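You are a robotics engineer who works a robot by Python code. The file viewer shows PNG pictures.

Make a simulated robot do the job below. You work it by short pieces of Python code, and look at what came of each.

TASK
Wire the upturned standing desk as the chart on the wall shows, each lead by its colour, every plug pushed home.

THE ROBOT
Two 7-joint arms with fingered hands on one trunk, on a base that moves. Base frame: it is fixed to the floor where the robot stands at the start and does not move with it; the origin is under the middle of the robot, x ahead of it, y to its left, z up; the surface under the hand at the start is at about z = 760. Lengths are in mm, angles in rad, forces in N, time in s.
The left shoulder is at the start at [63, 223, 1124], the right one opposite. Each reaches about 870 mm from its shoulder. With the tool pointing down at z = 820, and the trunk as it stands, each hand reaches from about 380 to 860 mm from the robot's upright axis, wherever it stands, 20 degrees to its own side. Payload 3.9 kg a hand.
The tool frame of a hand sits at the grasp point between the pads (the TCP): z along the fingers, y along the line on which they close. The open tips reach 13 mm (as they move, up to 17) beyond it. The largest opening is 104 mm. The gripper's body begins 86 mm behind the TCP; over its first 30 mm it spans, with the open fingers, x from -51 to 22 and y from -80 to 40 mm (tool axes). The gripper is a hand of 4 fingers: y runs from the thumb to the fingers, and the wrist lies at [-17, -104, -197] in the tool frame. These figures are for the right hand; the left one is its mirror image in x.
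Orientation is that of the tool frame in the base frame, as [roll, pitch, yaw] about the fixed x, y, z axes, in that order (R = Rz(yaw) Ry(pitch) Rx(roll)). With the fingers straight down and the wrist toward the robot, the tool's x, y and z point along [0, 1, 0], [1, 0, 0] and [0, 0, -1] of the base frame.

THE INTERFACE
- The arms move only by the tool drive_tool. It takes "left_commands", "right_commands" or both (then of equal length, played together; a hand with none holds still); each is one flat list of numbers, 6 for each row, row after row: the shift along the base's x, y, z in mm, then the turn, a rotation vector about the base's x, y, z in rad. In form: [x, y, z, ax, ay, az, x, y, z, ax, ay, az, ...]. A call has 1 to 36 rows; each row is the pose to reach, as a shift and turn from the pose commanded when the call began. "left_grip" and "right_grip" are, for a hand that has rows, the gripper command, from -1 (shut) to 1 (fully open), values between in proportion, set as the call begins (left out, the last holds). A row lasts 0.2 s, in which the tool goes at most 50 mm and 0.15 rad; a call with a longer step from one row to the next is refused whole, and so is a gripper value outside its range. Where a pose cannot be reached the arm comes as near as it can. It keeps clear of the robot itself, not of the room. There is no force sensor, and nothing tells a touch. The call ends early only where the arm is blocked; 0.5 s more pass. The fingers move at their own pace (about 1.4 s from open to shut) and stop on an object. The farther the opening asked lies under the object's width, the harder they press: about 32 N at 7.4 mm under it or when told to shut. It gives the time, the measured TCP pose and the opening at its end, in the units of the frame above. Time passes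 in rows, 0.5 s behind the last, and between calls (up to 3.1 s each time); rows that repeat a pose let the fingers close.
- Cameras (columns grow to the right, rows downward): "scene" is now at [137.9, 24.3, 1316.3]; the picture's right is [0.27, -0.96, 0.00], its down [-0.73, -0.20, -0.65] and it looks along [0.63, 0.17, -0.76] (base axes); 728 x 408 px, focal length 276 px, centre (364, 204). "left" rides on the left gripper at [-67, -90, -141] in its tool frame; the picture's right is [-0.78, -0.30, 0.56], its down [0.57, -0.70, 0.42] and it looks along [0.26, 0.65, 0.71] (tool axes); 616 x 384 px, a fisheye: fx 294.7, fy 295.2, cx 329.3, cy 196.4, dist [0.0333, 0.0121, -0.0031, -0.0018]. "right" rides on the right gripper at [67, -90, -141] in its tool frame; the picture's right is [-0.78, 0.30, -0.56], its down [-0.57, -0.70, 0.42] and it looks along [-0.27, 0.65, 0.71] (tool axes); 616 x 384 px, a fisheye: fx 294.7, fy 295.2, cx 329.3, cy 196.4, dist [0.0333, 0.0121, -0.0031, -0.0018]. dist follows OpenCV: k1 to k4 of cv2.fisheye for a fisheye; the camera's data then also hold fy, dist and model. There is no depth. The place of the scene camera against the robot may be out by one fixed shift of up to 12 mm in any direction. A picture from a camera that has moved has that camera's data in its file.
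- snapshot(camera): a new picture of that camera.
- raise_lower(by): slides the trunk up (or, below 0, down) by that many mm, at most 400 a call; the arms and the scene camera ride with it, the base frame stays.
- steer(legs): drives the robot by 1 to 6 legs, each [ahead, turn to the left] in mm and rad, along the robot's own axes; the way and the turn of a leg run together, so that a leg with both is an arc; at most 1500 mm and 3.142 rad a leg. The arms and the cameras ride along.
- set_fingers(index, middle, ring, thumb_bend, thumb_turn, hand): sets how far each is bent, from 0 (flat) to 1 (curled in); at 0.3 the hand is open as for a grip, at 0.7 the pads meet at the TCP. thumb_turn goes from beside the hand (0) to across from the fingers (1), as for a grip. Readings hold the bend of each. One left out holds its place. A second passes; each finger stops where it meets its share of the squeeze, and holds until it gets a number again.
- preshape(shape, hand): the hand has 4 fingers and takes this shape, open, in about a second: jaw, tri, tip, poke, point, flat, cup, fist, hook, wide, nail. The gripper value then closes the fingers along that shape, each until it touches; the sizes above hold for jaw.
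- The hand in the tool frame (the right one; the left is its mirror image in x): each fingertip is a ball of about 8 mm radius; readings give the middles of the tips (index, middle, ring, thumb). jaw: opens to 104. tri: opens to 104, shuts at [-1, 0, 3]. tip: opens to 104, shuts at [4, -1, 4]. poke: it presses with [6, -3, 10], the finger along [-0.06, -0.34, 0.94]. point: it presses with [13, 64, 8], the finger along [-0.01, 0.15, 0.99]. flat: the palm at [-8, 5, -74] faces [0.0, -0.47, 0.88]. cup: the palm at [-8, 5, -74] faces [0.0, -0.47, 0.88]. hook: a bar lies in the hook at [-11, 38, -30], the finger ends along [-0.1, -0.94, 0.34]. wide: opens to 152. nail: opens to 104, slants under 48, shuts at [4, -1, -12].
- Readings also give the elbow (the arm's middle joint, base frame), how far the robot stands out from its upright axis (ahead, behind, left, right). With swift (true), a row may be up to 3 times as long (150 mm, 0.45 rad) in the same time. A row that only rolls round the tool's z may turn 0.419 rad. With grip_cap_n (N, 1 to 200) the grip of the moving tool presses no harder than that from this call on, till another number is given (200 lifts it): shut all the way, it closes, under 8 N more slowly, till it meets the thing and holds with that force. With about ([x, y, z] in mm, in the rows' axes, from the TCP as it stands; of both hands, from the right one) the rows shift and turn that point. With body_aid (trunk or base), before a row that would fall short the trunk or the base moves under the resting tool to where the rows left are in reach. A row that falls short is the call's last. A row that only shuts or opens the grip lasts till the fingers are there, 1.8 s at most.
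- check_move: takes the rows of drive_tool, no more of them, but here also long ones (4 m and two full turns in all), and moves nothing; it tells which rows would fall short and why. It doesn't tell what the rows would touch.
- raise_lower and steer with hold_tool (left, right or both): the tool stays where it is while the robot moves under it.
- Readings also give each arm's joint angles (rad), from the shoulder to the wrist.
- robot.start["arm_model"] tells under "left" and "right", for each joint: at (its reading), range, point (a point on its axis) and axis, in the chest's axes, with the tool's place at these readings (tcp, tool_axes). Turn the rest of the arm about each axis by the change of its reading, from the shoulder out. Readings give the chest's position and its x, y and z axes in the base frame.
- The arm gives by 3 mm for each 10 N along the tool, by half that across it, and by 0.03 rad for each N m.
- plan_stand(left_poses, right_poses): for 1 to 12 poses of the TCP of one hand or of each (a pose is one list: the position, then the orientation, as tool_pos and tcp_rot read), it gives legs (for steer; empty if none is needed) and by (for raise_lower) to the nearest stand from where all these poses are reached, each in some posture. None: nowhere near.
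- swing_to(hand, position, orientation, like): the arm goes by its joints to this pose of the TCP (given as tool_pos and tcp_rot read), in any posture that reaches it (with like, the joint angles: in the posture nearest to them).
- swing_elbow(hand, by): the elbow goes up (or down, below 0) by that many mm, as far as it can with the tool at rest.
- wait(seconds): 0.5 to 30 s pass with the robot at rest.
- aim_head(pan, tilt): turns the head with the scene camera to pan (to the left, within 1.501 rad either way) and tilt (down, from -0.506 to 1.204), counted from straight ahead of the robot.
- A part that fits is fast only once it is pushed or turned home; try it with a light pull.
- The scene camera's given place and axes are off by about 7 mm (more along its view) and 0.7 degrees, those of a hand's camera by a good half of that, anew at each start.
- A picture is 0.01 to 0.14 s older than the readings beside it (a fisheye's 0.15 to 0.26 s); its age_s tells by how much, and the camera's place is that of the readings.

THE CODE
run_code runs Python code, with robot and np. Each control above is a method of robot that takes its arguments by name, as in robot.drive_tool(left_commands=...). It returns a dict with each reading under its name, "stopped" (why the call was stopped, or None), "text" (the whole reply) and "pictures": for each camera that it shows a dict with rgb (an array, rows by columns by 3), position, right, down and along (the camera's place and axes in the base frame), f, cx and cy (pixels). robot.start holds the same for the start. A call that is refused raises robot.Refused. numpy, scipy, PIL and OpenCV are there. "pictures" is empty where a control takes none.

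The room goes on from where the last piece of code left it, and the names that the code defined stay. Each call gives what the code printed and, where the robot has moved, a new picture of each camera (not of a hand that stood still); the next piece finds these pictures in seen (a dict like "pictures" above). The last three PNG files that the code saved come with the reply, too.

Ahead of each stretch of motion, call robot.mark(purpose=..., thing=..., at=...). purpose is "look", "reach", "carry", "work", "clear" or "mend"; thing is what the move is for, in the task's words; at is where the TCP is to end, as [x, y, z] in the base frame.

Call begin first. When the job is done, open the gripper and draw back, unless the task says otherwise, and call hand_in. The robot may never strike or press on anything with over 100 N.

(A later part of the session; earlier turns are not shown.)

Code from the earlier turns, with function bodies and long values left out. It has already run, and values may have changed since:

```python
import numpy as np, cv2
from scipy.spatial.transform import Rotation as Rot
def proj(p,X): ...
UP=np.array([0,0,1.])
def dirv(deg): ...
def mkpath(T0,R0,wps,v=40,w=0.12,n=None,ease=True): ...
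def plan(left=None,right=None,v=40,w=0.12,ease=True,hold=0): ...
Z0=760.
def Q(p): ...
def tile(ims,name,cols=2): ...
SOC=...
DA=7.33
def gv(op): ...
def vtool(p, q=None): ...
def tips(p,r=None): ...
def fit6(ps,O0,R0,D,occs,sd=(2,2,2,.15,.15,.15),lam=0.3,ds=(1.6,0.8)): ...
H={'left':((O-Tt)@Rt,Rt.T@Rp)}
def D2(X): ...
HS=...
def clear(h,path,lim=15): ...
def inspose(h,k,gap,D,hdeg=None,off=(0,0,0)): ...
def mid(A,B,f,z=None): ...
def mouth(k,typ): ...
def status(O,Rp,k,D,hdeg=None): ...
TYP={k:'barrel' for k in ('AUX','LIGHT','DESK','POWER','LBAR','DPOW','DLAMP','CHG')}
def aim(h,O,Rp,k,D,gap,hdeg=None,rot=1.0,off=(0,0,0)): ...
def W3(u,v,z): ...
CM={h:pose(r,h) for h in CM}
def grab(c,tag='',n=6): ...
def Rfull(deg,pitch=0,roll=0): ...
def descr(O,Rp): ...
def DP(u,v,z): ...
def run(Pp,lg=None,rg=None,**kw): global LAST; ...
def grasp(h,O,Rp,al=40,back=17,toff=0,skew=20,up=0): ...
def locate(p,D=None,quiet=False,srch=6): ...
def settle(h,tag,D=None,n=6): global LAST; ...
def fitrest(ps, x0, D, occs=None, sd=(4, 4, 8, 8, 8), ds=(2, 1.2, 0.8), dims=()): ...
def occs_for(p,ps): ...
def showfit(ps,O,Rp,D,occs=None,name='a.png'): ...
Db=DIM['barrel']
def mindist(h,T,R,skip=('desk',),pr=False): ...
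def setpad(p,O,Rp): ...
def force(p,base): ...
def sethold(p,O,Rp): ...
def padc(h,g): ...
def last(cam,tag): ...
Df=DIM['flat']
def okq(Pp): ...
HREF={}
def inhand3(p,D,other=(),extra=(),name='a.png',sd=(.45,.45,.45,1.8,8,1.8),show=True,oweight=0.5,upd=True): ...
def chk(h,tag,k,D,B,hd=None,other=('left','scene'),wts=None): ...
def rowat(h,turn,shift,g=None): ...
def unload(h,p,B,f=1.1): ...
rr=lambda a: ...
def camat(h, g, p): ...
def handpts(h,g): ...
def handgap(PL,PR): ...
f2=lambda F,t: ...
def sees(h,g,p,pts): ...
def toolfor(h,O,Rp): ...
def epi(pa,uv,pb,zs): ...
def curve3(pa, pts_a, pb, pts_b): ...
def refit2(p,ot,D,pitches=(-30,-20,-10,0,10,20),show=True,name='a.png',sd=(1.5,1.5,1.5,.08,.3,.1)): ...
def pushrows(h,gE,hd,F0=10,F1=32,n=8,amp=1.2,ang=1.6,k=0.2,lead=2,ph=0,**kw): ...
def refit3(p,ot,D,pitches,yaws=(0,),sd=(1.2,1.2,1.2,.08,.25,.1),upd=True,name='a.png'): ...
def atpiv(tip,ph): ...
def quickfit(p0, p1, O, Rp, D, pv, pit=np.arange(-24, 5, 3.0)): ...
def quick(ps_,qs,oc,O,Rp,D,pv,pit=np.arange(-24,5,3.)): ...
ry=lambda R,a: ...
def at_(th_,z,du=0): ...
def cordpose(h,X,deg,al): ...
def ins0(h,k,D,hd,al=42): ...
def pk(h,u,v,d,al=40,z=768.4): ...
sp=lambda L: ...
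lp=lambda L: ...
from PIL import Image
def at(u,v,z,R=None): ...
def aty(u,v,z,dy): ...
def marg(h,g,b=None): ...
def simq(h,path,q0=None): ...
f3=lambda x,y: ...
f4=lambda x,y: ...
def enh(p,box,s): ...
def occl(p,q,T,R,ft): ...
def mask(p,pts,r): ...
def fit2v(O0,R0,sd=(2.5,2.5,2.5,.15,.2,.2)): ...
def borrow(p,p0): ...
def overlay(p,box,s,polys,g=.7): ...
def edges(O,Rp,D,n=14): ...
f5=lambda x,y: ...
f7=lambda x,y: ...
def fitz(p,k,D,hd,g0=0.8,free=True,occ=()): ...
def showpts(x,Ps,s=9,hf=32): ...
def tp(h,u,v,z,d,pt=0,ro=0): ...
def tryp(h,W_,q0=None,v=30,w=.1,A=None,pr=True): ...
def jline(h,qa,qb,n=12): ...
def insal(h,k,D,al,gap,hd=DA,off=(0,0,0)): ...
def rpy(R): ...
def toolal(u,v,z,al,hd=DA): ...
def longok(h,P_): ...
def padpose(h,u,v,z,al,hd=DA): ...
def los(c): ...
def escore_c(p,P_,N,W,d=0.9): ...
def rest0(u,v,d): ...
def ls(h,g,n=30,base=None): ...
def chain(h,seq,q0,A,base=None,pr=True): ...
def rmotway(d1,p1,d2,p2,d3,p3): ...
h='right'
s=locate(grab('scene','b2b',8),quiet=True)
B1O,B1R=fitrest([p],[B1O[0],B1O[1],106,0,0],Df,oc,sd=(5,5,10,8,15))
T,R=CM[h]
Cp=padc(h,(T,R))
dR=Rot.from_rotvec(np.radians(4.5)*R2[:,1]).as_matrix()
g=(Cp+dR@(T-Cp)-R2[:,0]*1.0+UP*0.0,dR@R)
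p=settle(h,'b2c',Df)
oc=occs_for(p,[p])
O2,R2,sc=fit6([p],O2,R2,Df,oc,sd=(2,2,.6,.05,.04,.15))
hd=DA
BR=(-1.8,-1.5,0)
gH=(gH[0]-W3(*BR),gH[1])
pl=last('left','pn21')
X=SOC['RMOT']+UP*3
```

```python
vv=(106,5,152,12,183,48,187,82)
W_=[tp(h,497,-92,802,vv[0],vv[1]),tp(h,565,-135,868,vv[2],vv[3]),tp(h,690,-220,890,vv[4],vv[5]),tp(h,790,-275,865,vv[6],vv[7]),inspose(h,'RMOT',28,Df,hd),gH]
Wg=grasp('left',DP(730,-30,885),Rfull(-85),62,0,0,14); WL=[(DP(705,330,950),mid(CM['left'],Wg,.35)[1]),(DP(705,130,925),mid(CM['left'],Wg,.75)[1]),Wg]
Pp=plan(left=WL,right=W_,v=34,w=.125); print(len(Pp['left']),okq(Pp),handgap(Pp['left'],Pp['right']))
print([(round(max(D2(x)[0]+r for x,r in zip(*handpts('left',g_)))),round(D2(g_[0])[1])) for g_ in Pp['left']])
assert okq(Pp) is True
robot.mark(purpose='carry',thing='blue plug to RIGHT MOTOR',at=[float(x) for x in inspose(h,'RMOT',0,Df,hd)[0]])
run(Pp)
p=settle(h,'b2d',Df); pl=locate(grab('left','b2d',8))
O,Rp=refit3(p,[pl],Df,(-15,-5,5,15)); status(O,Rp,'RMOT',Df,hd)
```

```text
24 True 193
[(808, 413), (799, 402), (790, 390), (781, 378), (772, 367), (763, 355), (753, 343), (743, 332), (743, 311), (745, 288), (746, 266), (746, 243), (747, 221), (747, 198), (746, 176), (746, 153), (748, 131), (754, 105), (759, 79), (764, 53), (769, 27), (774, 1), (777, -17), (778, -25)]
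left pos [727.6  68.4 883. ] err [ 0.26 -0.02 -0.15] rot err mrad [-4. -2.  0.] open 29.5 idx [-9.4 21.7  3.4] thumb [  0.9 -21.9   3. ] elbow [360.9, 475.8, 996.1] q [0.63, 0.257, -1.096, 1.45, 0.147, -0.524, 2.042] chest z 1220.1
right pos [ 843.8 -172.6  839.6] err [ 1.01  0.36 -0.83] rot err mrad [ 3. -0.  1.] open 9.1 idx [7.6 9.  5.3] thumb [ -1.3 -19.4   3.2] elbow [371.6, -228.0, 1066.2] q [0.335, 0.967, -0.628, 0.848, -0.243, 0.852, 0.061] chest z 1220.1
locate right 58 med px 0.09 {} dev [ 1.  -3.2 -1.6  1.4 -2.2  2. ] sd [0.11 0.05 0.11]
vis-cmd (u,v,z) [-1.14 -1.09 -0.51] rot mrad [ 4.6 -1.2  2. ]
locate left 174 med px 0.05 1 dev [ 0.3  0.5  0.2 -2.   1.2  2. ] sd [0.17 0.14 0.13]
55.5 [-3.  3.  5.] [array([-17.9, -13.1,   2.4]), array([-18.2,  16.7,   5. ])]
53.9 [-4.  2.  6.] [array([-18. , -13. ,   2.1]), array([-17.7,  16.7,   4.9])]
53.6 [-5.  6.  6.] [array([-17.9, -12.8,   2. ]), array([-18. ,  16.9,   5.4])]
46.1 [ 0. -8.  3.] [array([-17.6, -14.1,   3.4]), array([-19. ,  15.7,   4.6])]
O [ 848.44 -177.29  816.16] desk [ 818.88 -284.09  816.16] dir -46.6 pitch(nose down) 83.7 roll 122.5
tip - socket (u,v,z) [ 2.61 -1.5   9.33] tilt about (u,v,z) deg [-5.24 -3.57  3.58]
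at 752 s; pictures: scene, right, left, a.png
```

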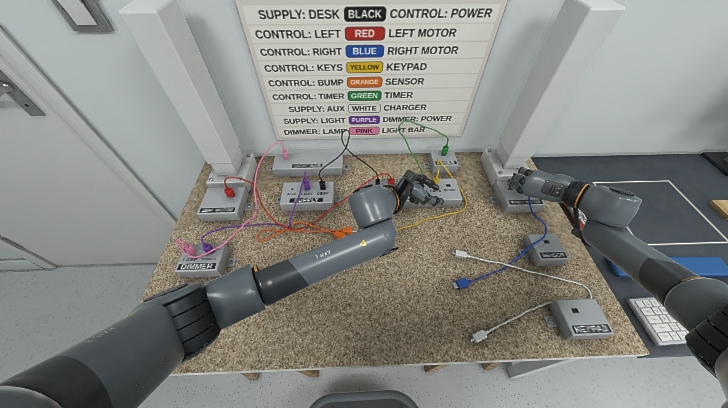

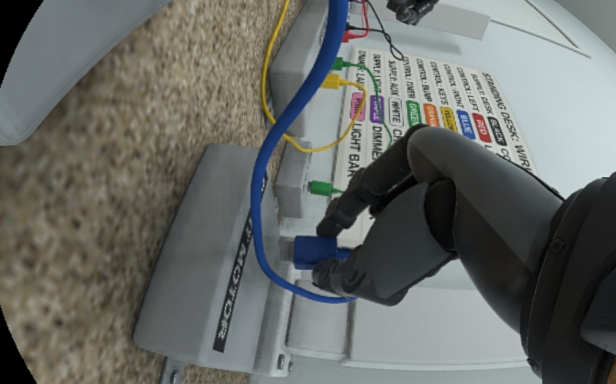

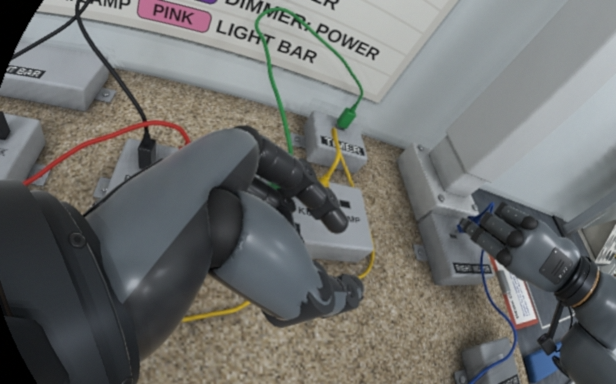

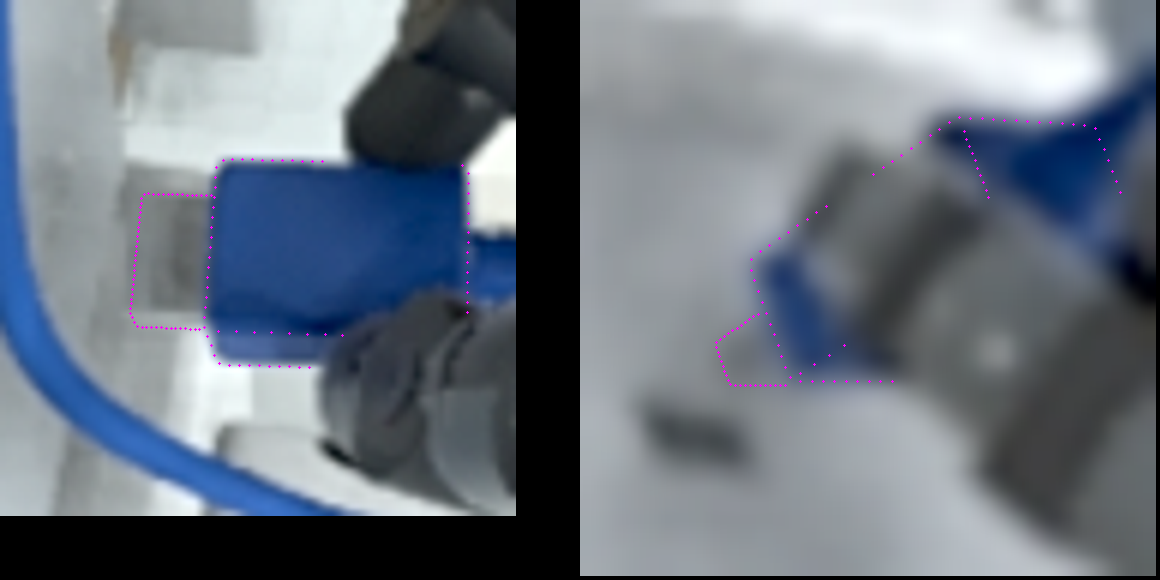

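```python
HREF[h]=H[h]; setpad(p,O,Rp)
O,Rp=inhand3(p,Df,other=[pl],sd=(.6,.6,.6,3,4,3),show=False,oweight=.8); status(O,Rp,'RMOT',Df,hd)
g=aim(h,O,Rp,'RMOT',Df,3.0,hd); clear(h,[g,(g[0]-UP*11.5,g[1])],25)
run(plan(right=[g],v=4,w=.04))
p=settle(h,'b2e',Df); pl=locate(grab('left','b2e',8),quiet=True)
O,Rp=inhand3(p,Df,other=[pl],extra=mouth('RMOT',TYP['RMOT']),sd=(.6,.6,.6,3,4,3),oweight=.8); status(O,Rp,'RMOT',Df,hd)
```

```text
PAD [[-17.92 -13.07   2.44]
 [-18.25  16.66   4.96]]
starts [(101.6, 0.4), (101.6, 0.4), (101.6, 0.3)] pivot shift [ 0.03 -0.18  0.04] turn [-1.58  0.31  1.1 ]
tip - socket (u,v,z) [ 2.69 -1.73  9.31] tilt about (u,v,z) deg [-6.38 -3.84  5.13]
clear right [(6.1, ('cam', 'SENSOR'), 1), (12.0, ('thIP', 'RMOT'), 1), (21.2, ('idxDIP', 'RMOT'), 1)]
right pos [ 844.1 -174.7  833.7] err [ 1.19 -0.17 -1.2 ] rot err mrad [ 3. -2.  2.] open 9.1 idx [7.6 9.  5.3] thumb [ -0.8 -19.5   3.5] elbow [366.9, -227.1, 1059.4] q [0.318, 0.962, -0.618, 0.871, -0.202, 0.796, 0.173] chest z 1220.1
locate right 58 med px 0.08 {} dev [ 0.4 -2.9 -1.5 -0.6 -0.1  0.9] sd [0.12 0.06 0.12]
vis-cmd (u,v,z) [-2.76 -1.97  0.39] rot mrad [ 1.2 -1.7  0.4]
starts [(95.6, 1.8), (95.6, 1.8), (95.6, 2.1)] pivot shift [-0.24 -0.18  0.31] turn [-2.05  1.82  1.08]
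tip - socket (u,v,z) [-1.09 -1.13  4.32] tilt about (u,v,z) deg [-0.19 -1.51  0.39]
at 754 s; pictures: scene, right, a.png
```

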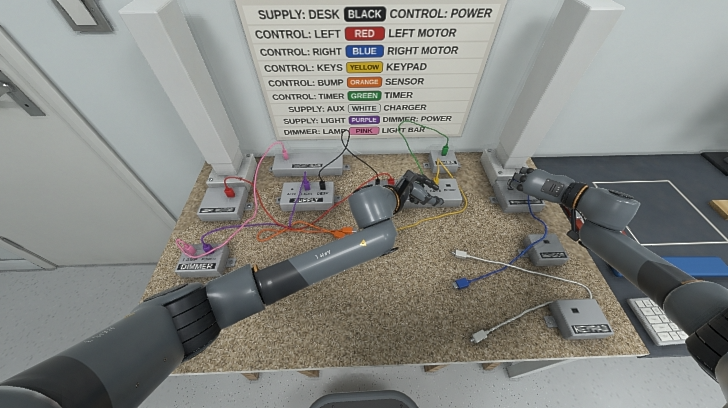

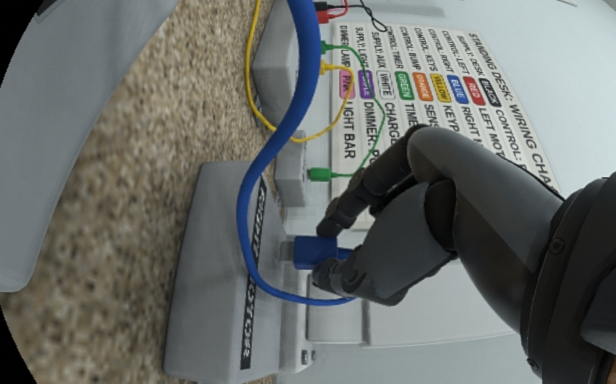

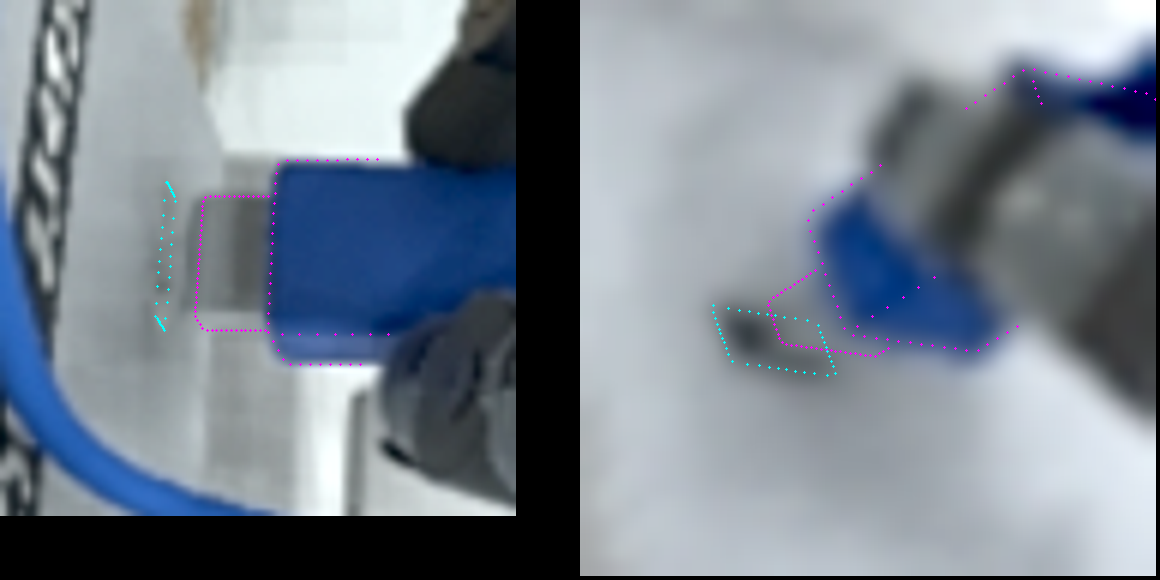

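```python
for ow in (1,2):
    O,Rp=inhand3(p,Df,other=[pl],extra=mouth('RMOT',TYP['RMOT']),sd=(1.5,1.5,2,3,4,3),oweight=ow,upd=False); status(O,Rp,'RMOT',Df,hd)
print(pl['obs'],proj(Q(pl),SOC['RMOT']),last('left','b2d')['obs'])
Image.fromarray(enh(p,(255,215,345,290),12)).save('b.png')
```

```text
starts [(106.5, 1.8), (106.5, 1.8), (106.5, 1.8)] pivot shift [-0.28 -0.19  0.44] turn [-2.04  1.82  1.26]
tip - socket (u,v,z) [-1.21 -1.2   4.36] tilt about (u,v,z) deg [-0.37 -1.51  0.39]
starts [(159.6, 1.7), (159.7, 1.7), (159.7, 1.6)] pivot shift [-0.41 -0.18  0.44] turn [-2.21  1.57  1.35]
tip - socket (u,v,z) [-1.33 -1.24  4.46] tilt about (u,v,z) deg [-0.46 -1.25  0.56]
{} [452.64 235.83] {'RMOT': array([452.84, 235.89])}
at 754 s; pictures: a.png, b.png
```

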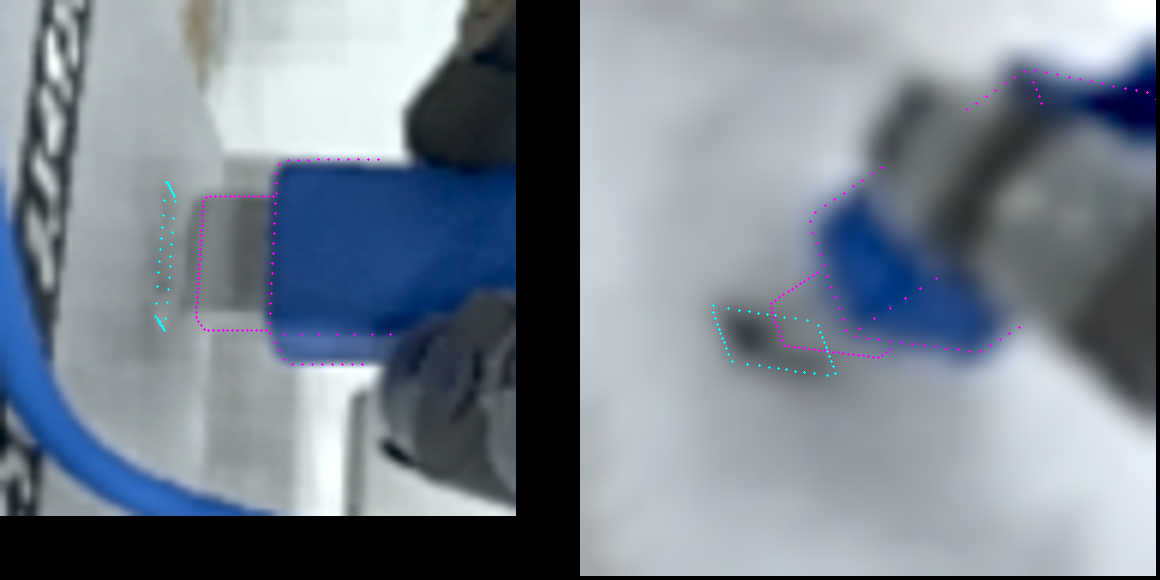

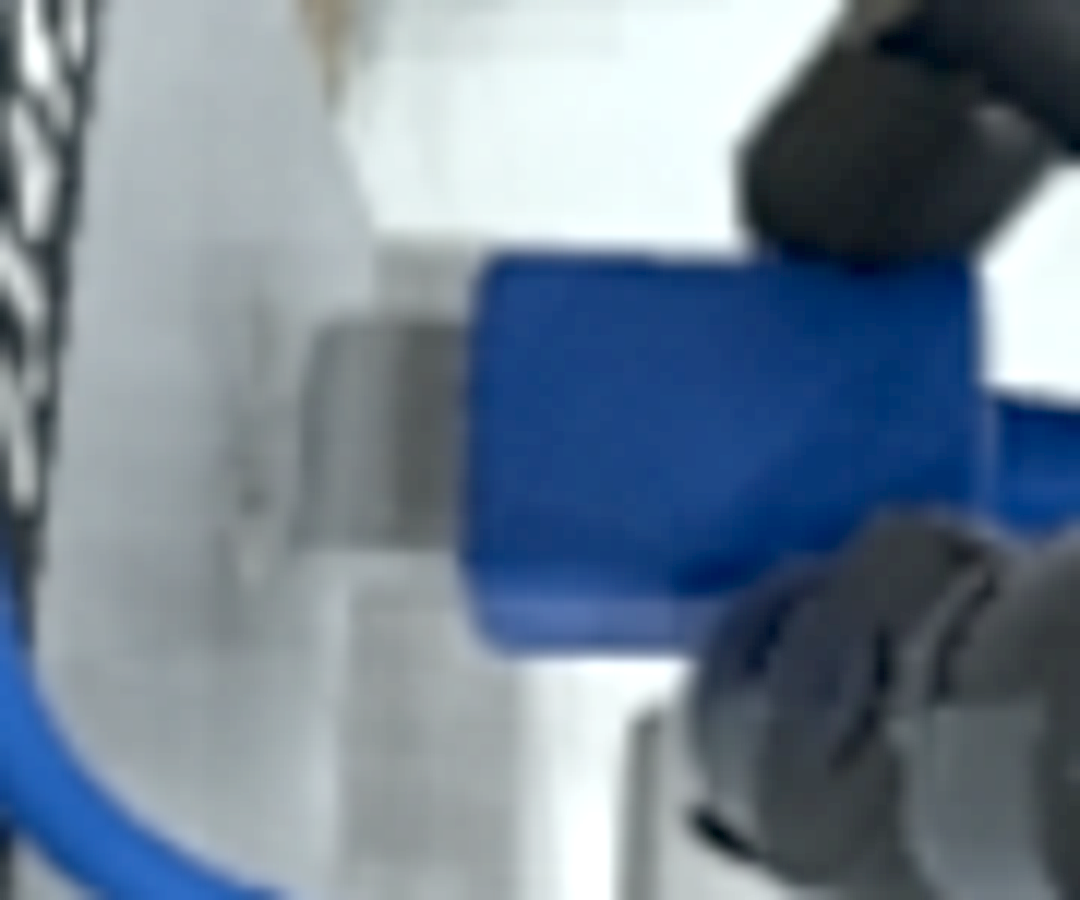

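```python
robot.mark(purpose='work',thing='blue plug into RIGHT MOTOR',at=[float(x) for x in CM[h][0]-UP*13])
BR1=(-2.2,-1.7,0.2)
g1=aim(h,O,Rp,'RMOT',Df,1.8,hd,off=dirv(DA)*0.1); g2=(g1[0]-UP*6.3,g1[1])
run({h:[g1,g1]+mkpath(*g1,[g2],2.1,.1,ease=False)})
p=settle(h,'b2f',Df); pl=locate(grab('left','b2f',8),quiet=True); force(p,BR1)
O,Rp=inhand3(p,Df,other=[pl],extra=mouth('RMOT',TYP['RMOT']),sd=(1,1,1,3,6,3),oweight=1); status(O,Rp,'RMOT',Df,hd)
```

```text
right pos [ 845.5 -173.5  828.5] err [ 0.56 -0.23  2.5 ] rot err mrad [ 3. -4.  2.] open 10.4 idx [7.6 9.  5.3] thumb [ -2.9 -17.5   2.6] elbow [371.4, -223.9, 1056.9] q [0.335, 0.949, -0.637, 0.843, -0.204, 0.794, 0.19] chest z 1219.2
locate right 59 med px 0.12 {} dev [-0.2 -1.6 -2.3  0.4 -1.2 -0.4] sd [0.11 0.06 0.11]
vis-cmd (u,v,z) [-2.24 -1.03  2.97] rot mrad [ 0.5 -2.8  2.2]
give [-0.04  0.67  2.77] force on hand (u,v,z) [ 4.  4. 15.]
starts [(107.0, 0.9), (107.1, 1.3), (107.0, 0.9)] pivot shift [-1.44  0.03 -0.04] turn [-1.66  1.28  2.  ]
tip - socket (u,v,z) [ 1.03  0.32 -0.99] tilt about (u,v,z) deg [-0.68  0.24 -0.43]
at 755 s; pictures: scene, right, a.png
```

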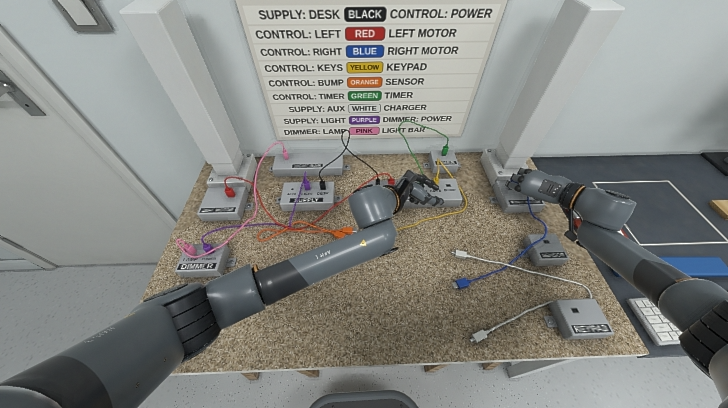

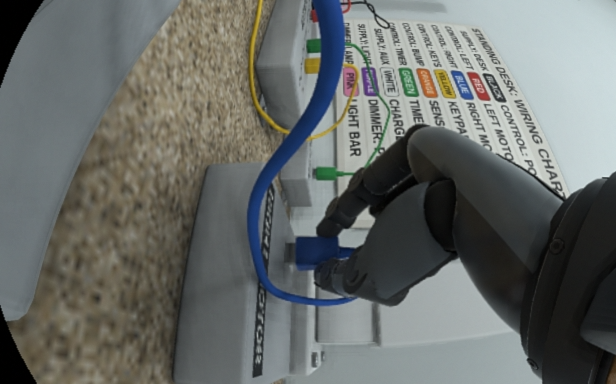

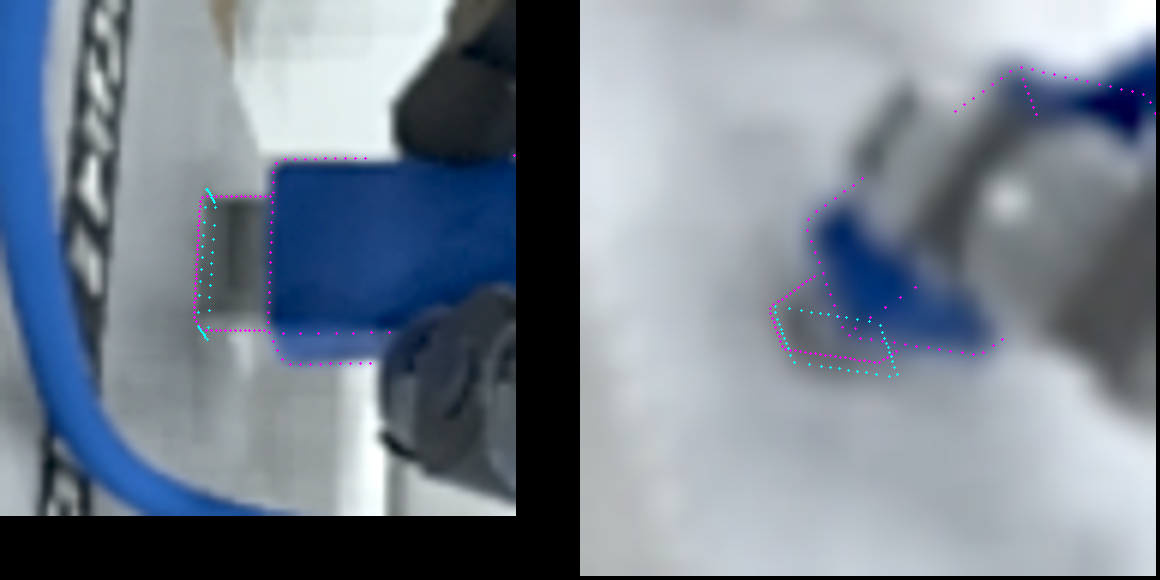

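```python
g0=unload(h,p,BR1,1.0); gE=(g0[0]-UP*2.0-dirv(hd)*1.5-dirv(hd+90)*0.0,g0[1])
run({h:pushrows(h,gE,hd,F0=6,F1=17,n=8,amp=0.9,ang=1.4,ph=np.pi)},rg=-1,grip_cap_n=24)
p,O,Rp,gap,lean=chk(h,'b2g','RMOT',Df,BR1,hd,other=('left',)); print([((t-O)@Rp).round(1) for t in tips(p,p['r'])[::3]])
```

```text
right pos [ 844.3 -173.9  827.2] err [-0.14  0.25  3.84] rot err mrad [-3. -2.  8.] open 8.0 idx [7.6 9.  5.3] thumb [ -2.7 -17.2   2.2] elbow [369.7, -223.1, 1054.6] q [0.326, 0.942, -0.625, 0.85, -0.195, 0.782, 0.195] chest z 1219.2
locate right 58 med px 0.12 {} dev [ 0.4 -0.4 -1.2 -9.5 -1.3 -0. ] sd [0.12 0.07 0.11]
locate right 58 med px 0.1 {} dev [ 0.6 -1.4 -1.4 -0.6 -1.2  0.8] sd [0.11 0.07 0.1 ]
vis-cmd (u,v,z) [-2.36 -0.49  4.02] rot mrad [-3.9 -2.5  6.6]
give [-0.16  1.21  3.82] force on hand (u,v,z) [ 5.  8. 21.]
pads [array([-1.3, 13.5, 23. ]), array([ -5. , -14.5,  24.4])]
RMOT b2g GAP 6.78 offset [ 0.02 -0.06] lean [-1.94  0.26  0.74] score 60
[array([-16.6, -12.8,   1.3]), array([-17.1,  15.2,   5.4])]
at 758 s; pictures: scene, a.png
```

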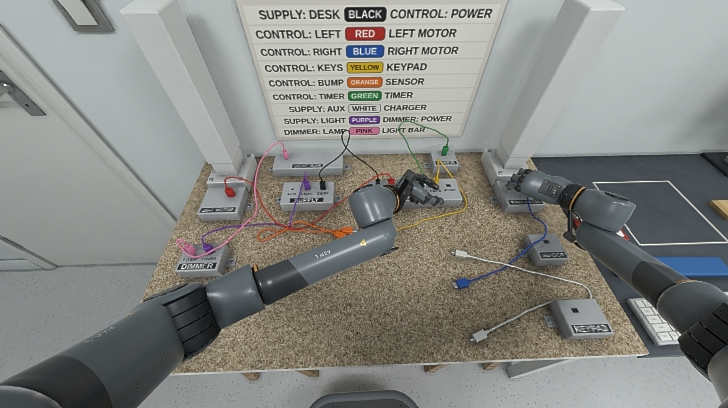

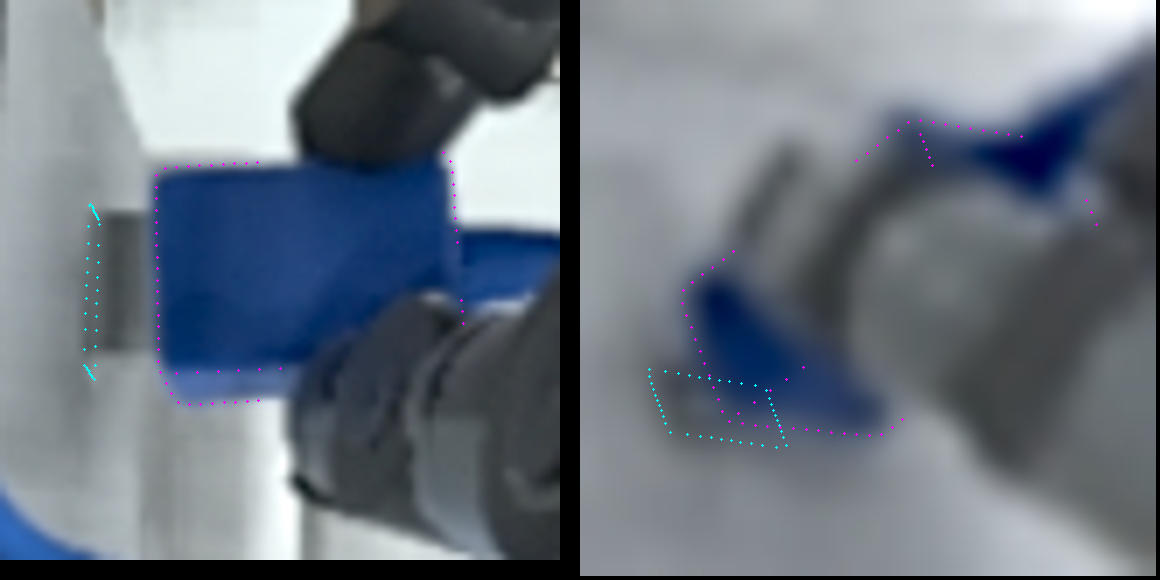

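```python
g=CM[h]; l=D2(dirv(hd+90)); a=D2(dirv(hd)); rows=[]
for i in range(8):
    an=np.pi/2*i; dz=min(2.8,0.5*(i+1)); rows.append(rowat(h,a*(0.6+np.cos(an)*-0.9)+UP*(2.0*np.sin(an+0.8)),l*(-0.5+0.8*np.cos(an)-0.08*dz)+a*(0.7*np.sin(an)+0.25*dz)-UP*dz,g))
rows+=[rowat(h,a*0.6,l*-0.7+a*0.7-UP*2.8,g)]*2
run({h:rows},rg=-1,grip_cap_n=27)
p,O,Rp,gap,lean=chk(h,'b2h','RMOT',Df,BR1,hd,other=('left',)); print([((t-O)@Rp).round(1) for t in tips(p,p['r'])[::3]])
```

```text
right pos [ 844.9 -174.   826.1] err [-0.33  0.81  5.54] rot err mrad [ 4. -3.  5.] open 7.6 idx [7.9 9.9 4.1] thumb [ -2.3 -17.1   2.7] elbow [372.2, -221.4, 1055.6] q [0.337, 0.93, -0.628, 0.819, -0.185, 0.806, 0.195] chest z 1219.2
locate right 52 med px 0.15 {} dev [ -1.8   1.5  -2.8   0.7  -3.9 -15.3] sd [0.14 0.08 0.12]
locate right 58 med px 0.11 {} dev [-0.1 -1.9 -2.   0.7 -1.2  1.7] sd [0.11 0.06 0.1 ]
vis-cmd (u,v,z) [-2.77 -1.16  5.76] rot mrad [ 3.7 -3.8  5.1]
give [-0.57  0.54  5.56] force on hand (u,v,z) [ 6.  3. 30.]
pads [array([-1.9, 13.2, 22.9]), array([ -4.5, -15.6,  22.5])]
RMOT b2h GAP 5.43 offset [ 0.03 -0.07] lean [-0.15  0.25  0.45] score 60
[array([-17.5, -13.2,   2. ]), array([-17. ,  15.6,   4.8])]
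at 761 s; pictures: scene, a.png
```

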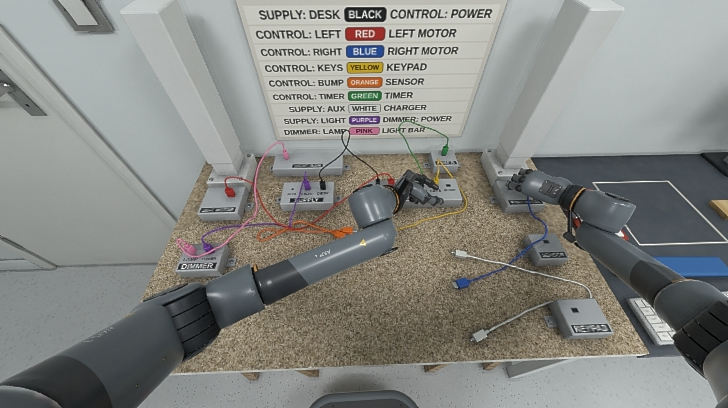

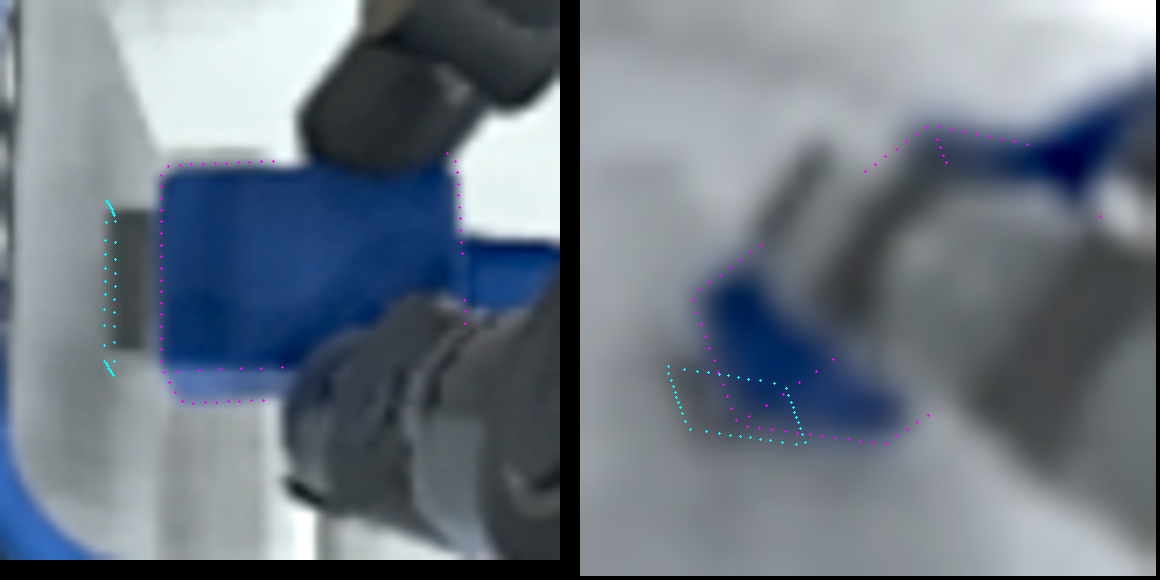

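```python
def wig(h,hd,dz,n=8,sh=(0,0),ro=0,amp=0.8,yaw=2.0,rl=0.9,fw=0.12,ramp=0.7):
    g=CM[h]; l=D2(dirv(hd+90)); a=D2(dirv(hd)); rows=[]; sg=1 if h=='right' else -1
    for i in range(n):
        an=np.pi/2*i; z=dz*min(1,(i+1)/(n*ramp)); rows.append(rowat(h,a*(ro-np.cos(an)*rl)+UP*(yaw*np.sin(an+0.8)),l*(sh[1]+amp*np.cos(an)-sg*0.06*z)+a*(sh[0]+amp*np.sin(an)+fw*z)-UP*z,g))
    return rows+[rowat(h,a*ro,l*(sh[1]-sg*0.06*dz)+a*(sh[0]+fw*dz)-UP*dz,g)]*2
run({h:wig(h,hd,4.0,n=12)})
p,O,Rp,gap,lean=chk(h,'b2i','RMOT',Df,BR1,hd,other=('left',)); print([((t-O)@Rp).round(1) for t in tips(p,p['r'])[::3]])
```

```text
right pos [ 844.6 -175.1  824. ] err [-1.14 -0.11  7.44] rot err mrad [-1. -9.  4.] open 7.7 idx [7.9 9.9 4.1] thumb [ -2.3 -17.1   2.7] elbow [375.1, -218.9, 1052.3] q [0.342, 0.923, -0.63, 0.803, -0.185, 0.812, 0.185] chest z 1219.9
locate right 52 med px 0.11 {} dev [ -1.6   1.7  -2.2   7.7   1.2 -17.5] sd [0.14 0.08 0.12]
locate right 53 med px 0.11 {} dev [ 0.2 -2.1 -1.8  0.8 -0.1  2.1] sd [0.13 0.07 0.11]
vis-cmd (u,v,z) [-3.12 -1.32  8.55] rot mrad [-3.4 -8.5  5.8]
give [-0.92  0.38  8.35] force on hand (u,v,z) [ 9.  2. 45.]
pads [array([-1.8, 12.7, 21.6]), array([ -4.4, -16. ,  21.4])]
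RMOT b2i GAP 4.31 offset [ 0.03 -0.09] lean [0.65 0.34 1.35] score 58
[array([-17.1, -13.1,   1.6]), array([-17.3,  15.6,   4.9])]
at 764 s; pictures: scene, a.png
```

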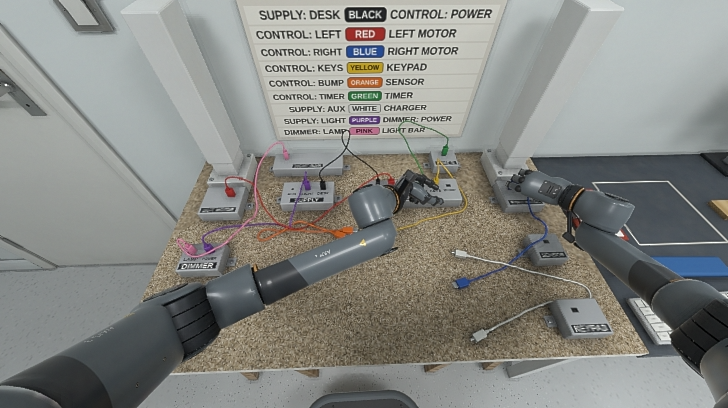

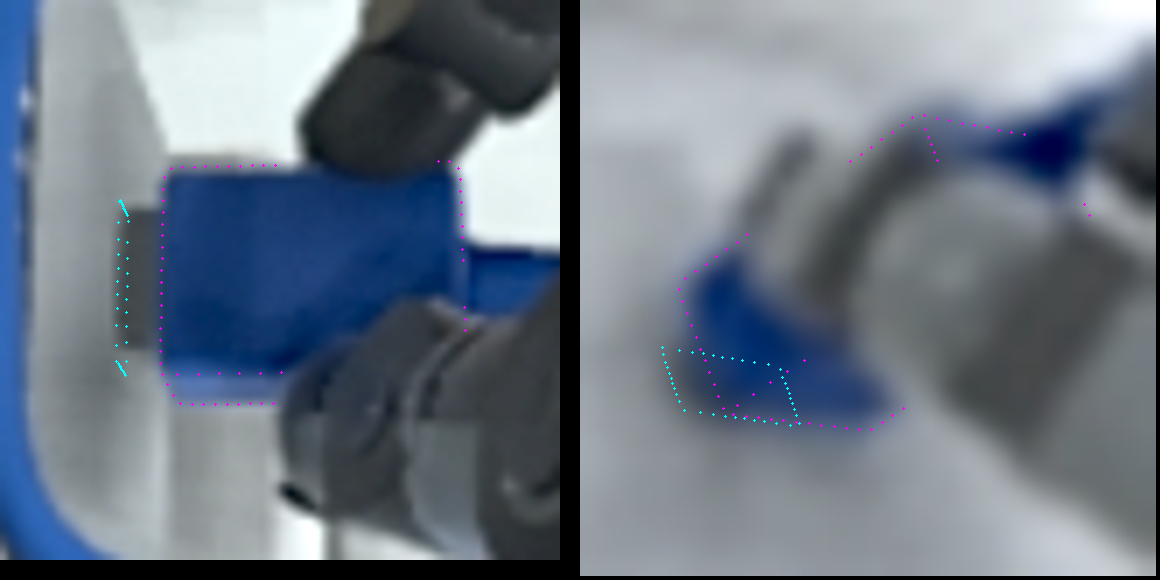

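```python
g=CM[h]; rows=[]
for sa,sl,yw in [(.8,0,0),(1.6,.5,1.5),(2.2,-.3,-1.5),(2.8,.6,1.5),(3.2,-.2,-1.5),(2.4,.5,1),(2.2,.2,0),(2.2,.2,0)]: rows.append(rowat(h,UP*yw,a*sa+l*sl+UP*0.8,g))
run({h:rows})
p,O,Rp,gap,lean=chk(h,'b2j','RMOT',Df,BR1,hd,other=('left',)); print([((t-O)@Rp).round(1) for t in tips(p,p['r'])[::3]])
```

```text
right pos [ 845.6 -175.5  825.4] err [-2.29 -0.99  8.04] rot err mrad [ 1. -9.  6.] open 8.1 idx [7.7 9.2 3.5] thumb [ -1.1 -17.7   3.2] elbow [375.0, -217.6, 1053.7] q [0.351, 0.916, -0.632, 0.791, -0.185, 0.817, 0.187] chest z 1219.1
locate right 54 med px 0.12 {} dev [ 0.3 -3.6 -2.  -1.8 -1.4  8. ] sd [0.12 0.06 0.11]
locate right 54 med px 0.11 {} dev [ 0.9 -2.1 -2.5 -0.2 -0.9  2. ] sd [0.11 0.06 0.1 ]
vis-cmd (u,v,z) [-3.59 -2.05  7.71] rot mrad [-1.6 -8.8  4.8]
give [-1.39 -0.35  7.51] force on hand (u,v,z) [ 6. -3. 39.]
pads [array([-0.6, 11.5, 21.9]), array([ -3. , -16.6,  20. ])]
RMOT b2j GAP 3.74 offset [ 0.06 -0.11] lean [3.04 3.27 0.89] score 59
[array([-17.4, -12.9,   1.8]), array([-16.8,  15.3,   4.6])]
at 767 s; pictures: scene, a.png
```

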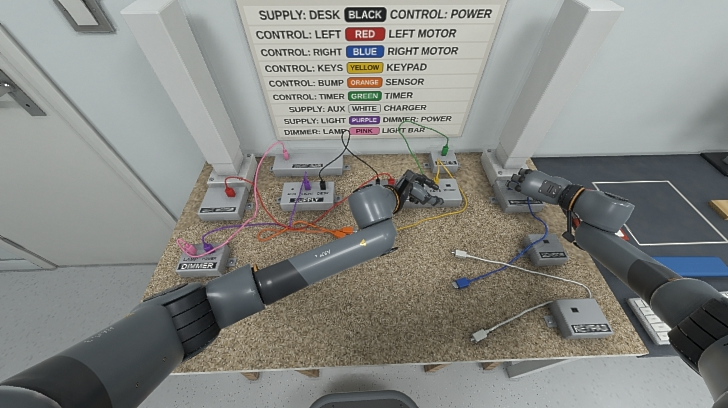

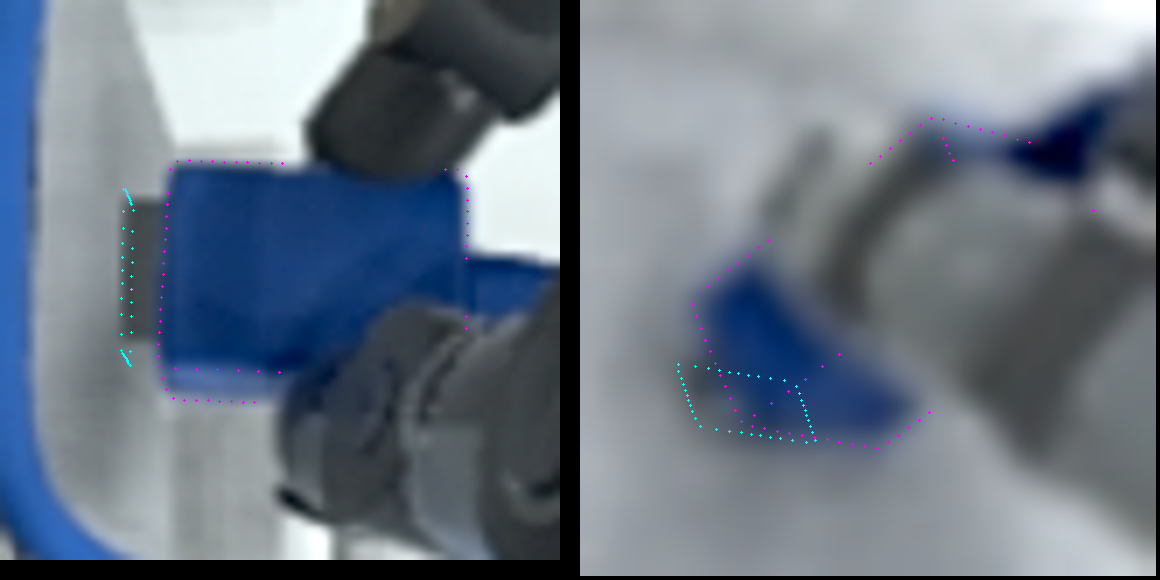

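```python
def rock(h,hd,n,dz,c=(0,0),ro0=0,amp=1.6,ang=3.0,s0=1,fa=0.5):
    g=CM[h]; l=D2(dirv(hd+90)); a=D2(dirv(hd)); rows=[]
    for i in range(n):
        s_=s0*(-1)**i
        for j in (0,1): rows.append(rowat(h,a*(ro0-s_*ang),l*(c[1]+s_*amp)+a*(c[0]+fa*s_*(1 if j else -1))-UP*dz*min(1,(2*i+j+1)/(2*n-2)),g))
    return rows+[rowat(h,a*ro0,l*c[1]+a*c[0]-UP*dz,g)]*2
run({h:rock(h,hd,6,3.0,c=(-1.3,1.0),ro0=-1.5)})
p,O,Rp,gap,lean=chk(h,'b2k','RMOT',Df,BR1,hd,other=('left',)); print([((t-O)@Rp).round(1) for t in tips(p,p['r'])[::3]])
```

```text
right pos [ 844.8 -174.   821.8] err [-1.66 -0.46  7.43] rot err mrad [ -0. -10.   5.] open 8.2 idx [ 8.3 10.1  3.8] thumb [ -1.1 -17.7   3.2] elbow [370.9, -220.1, 1052.4] q [0.337, 0.92, -0.625, 0.815, -0.197, 0.792, 0.173] chest z 1218.4
locate right 52 med px 0.11 {} dev [ 1.2 -1.9 -2.6 -0.2 -0.3  0.2] sd [0.12 0.07 0.11]
vis-cmd (u,v,z) [-3.51 -1.88  7.59] rot mrad [  0.8 -10.6   4. ]
give [-1.31 -0.18  7.39] force on hand (u,v,z) [ 6. -2. 39.]
pads [array([-1.6, 13.8, 18.1]), array([ -4.3, -15.5,  17.2])]
RMOT b2k GAP 0.89 offset [ 0.03 -0.05] lean [0.17 1.42 1.06] score 59
[array([-17.1, -13.9,   2. ]), array([-16.3,  15.3,   5.1])]
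at 770 s; pictures: scene, right, a.png
```

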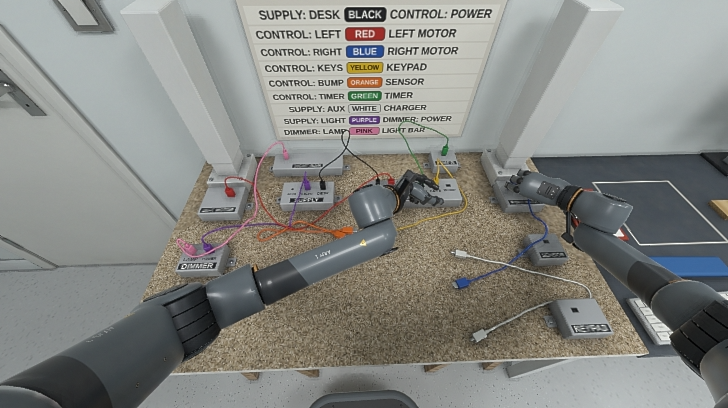

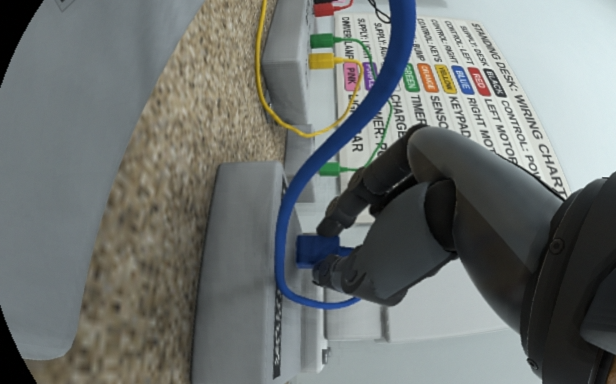

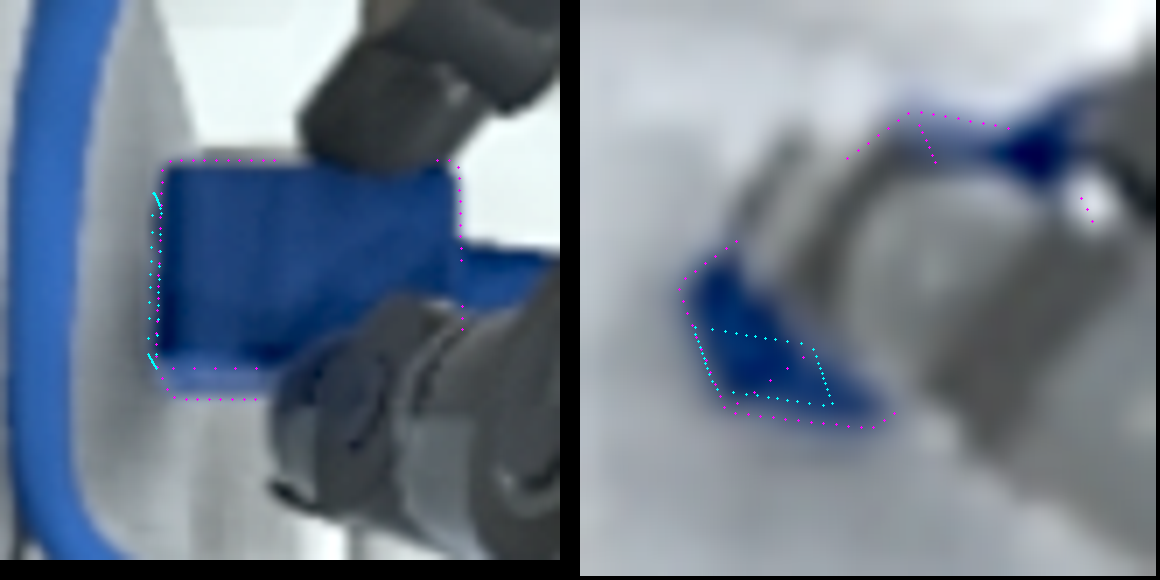

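```python
run({h:rock(h,hd,4,0.9,c=(-0.3,0.0),amp=1.3,ang=2.4)})
p,O,Rp,gap,lean=chk(h,'b2l','RMOT',Df,BR1,hd,other=('left',)); print([((t-O)@Rp).round(1) for t in tips(p,p['r'])[::3]])
```

```text
right pos [ 845.  -174.1  820.8] err [-1.16 -0.53  7.33] rot err mrad [ 1. -4.  3.] open 8.1 idx [ 8.3 10.1  3.8] thumb [ -1.1 -17.7   3.2] elbow [373.1, -219.5, 1053.7] q [0.339, 0.92, -0.628, 0.813, -0.201, 0.789, 0.18] chest z 1220.7
locate right 50 med px 0.17 {} dev [ 1.1 -1.2 -4.  22.1 -2.3 -1.5] sd [0.15 0.08 0.13]
locate right 52 med px 0.11 {} dev [ 1.7 -1.1 -2.5 -0.8 -2.2  0.4] sd [0.13 0.07 0.11]
vis-cmd (u,v,z) [-3.44 -1.7   7.72] rot mrad [-1.3 -3.7  3.8]
give [-1.24  0.    7.52] force on hand (u,v,z) [ 6. -1. 39.]
pads [array([-1.9, 13.9, 17.3]), array([ -4.6, -15.3,  16.5])]
RMOT b2l GAP 0.61 offset [ 0.01 -0.02] lean [0.29 0.67 0.36] score 60
[array([-16.6, -14.1,   2.1]), array([-15.9,  15.1,   4.9])]
at 772 s; pictures: scene, a.png
```

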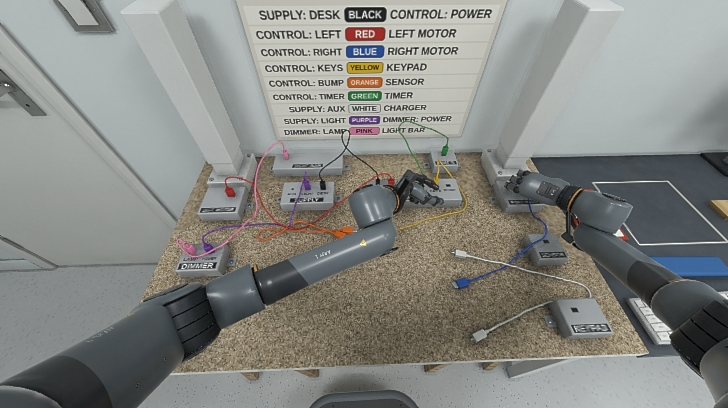

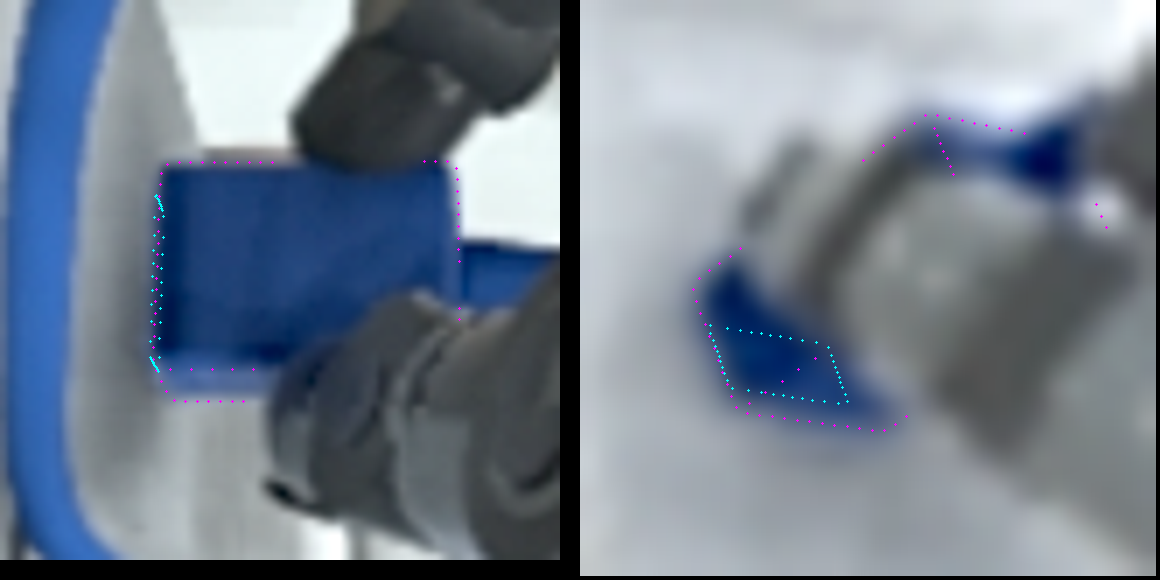

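```python
s=locate(grab('scene','b2l',8),quiet=True)
W2O,W2R=fitrest([s],rest0(424,-62,108),Db); W2R=Rfull(descr(W2O,W2R)[0]); W1O,W1R=fitrest([s],rest0(622,-75,70),Db,sd=(8,8,10,8,8))
for hd_ in (10,25,40,55,70):
    g_=ins0('right','CHG',Db,hd_,38); print(hd_,mindist('right',*g_)); ls('right',g_,14)
```

```text
O [430.8  -16.46 768.51] desk [425.18 -71.29 768.51] dir 117.1 pitch(nose down) 8.0 roll 3.9
score 61.0 {}
O [430.8  -16.46 768.51] desk [425.18 -71.29 768.51] dir 117.1 pitch(nose down) 8.0 roll 3.9
O [633.19  -0.65 769.06] desk [627.93 -81.43 769.06] dir 80.6 pitch(nose down) 3.0 roll -7.9
score 60.6 {}
10 (21.0, 'thIP', 'CHG')
25 (21.0, 'thIP', 'CHG')
    [ 0.73 -0.17 -1.75  1.27 -0.6  -0.76  0.65] 0.23
    [ 0.16 -0.24 -1.41  1.23 -0.82 -0.52  0.08] 0.16
40 (21.2, 'thIP', 'CHG')
    [ 0.77 -0.06 -1.7   1.32 -0.58 -0.45  0.54] 0.34
    [ 0.83 -0.06 -1.74  1.32 -0.6  -0.47  0.63] 0.34
    [ 0.29 -0.14 -1.42  1.37 -0.28 -0.4  -0.37] 0.27
    [ 0.27 -0.14 -1.41  1.37 -0.27 -0.4  -0.41] 0.26
    [ 1.32 -0.15 -2.05  1.32 -0.59 -0.62  1.29] 0.25
55 (21.4, 'thIP', 'CHG')
    [ 0.9  -0.   -1.68  1.25 -0.87 -0.08  0.86] 0.4
    [ 0.61 -0.02 -1.51  1.45  0.25 -0.29 -0.61] 0.38
    [ 0.43 -0.07 -1.37  1.49  0.47 -0.41 -1.04] 0.33
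    [ 0.28 -0.13 -1.26  1.5   0.55 -0.52 -1.31] 0.27
    [ 0.08 -0.24 -1.13  1.49  0.56 -0.66 -1.59] 0.16
70 (21.1, 'thIP', 'CHG')
    [ 1.07  0.02 -1.77  1.4   0.64  0.05 -0.55] 0.42
    [ 0.86 -0.01 -1.57  1.14 -0.73  0.3   0.55] 0.39
    [ 1.33 -0.02 -1.81  1.47  1.88  0.11 -1.54] 0.38
    [ 0.71 -0.05 -1.37  1.09 -1.15  0.44  0.74] 0.35
at 772 s; pictures: none, as the robot has not moved
```

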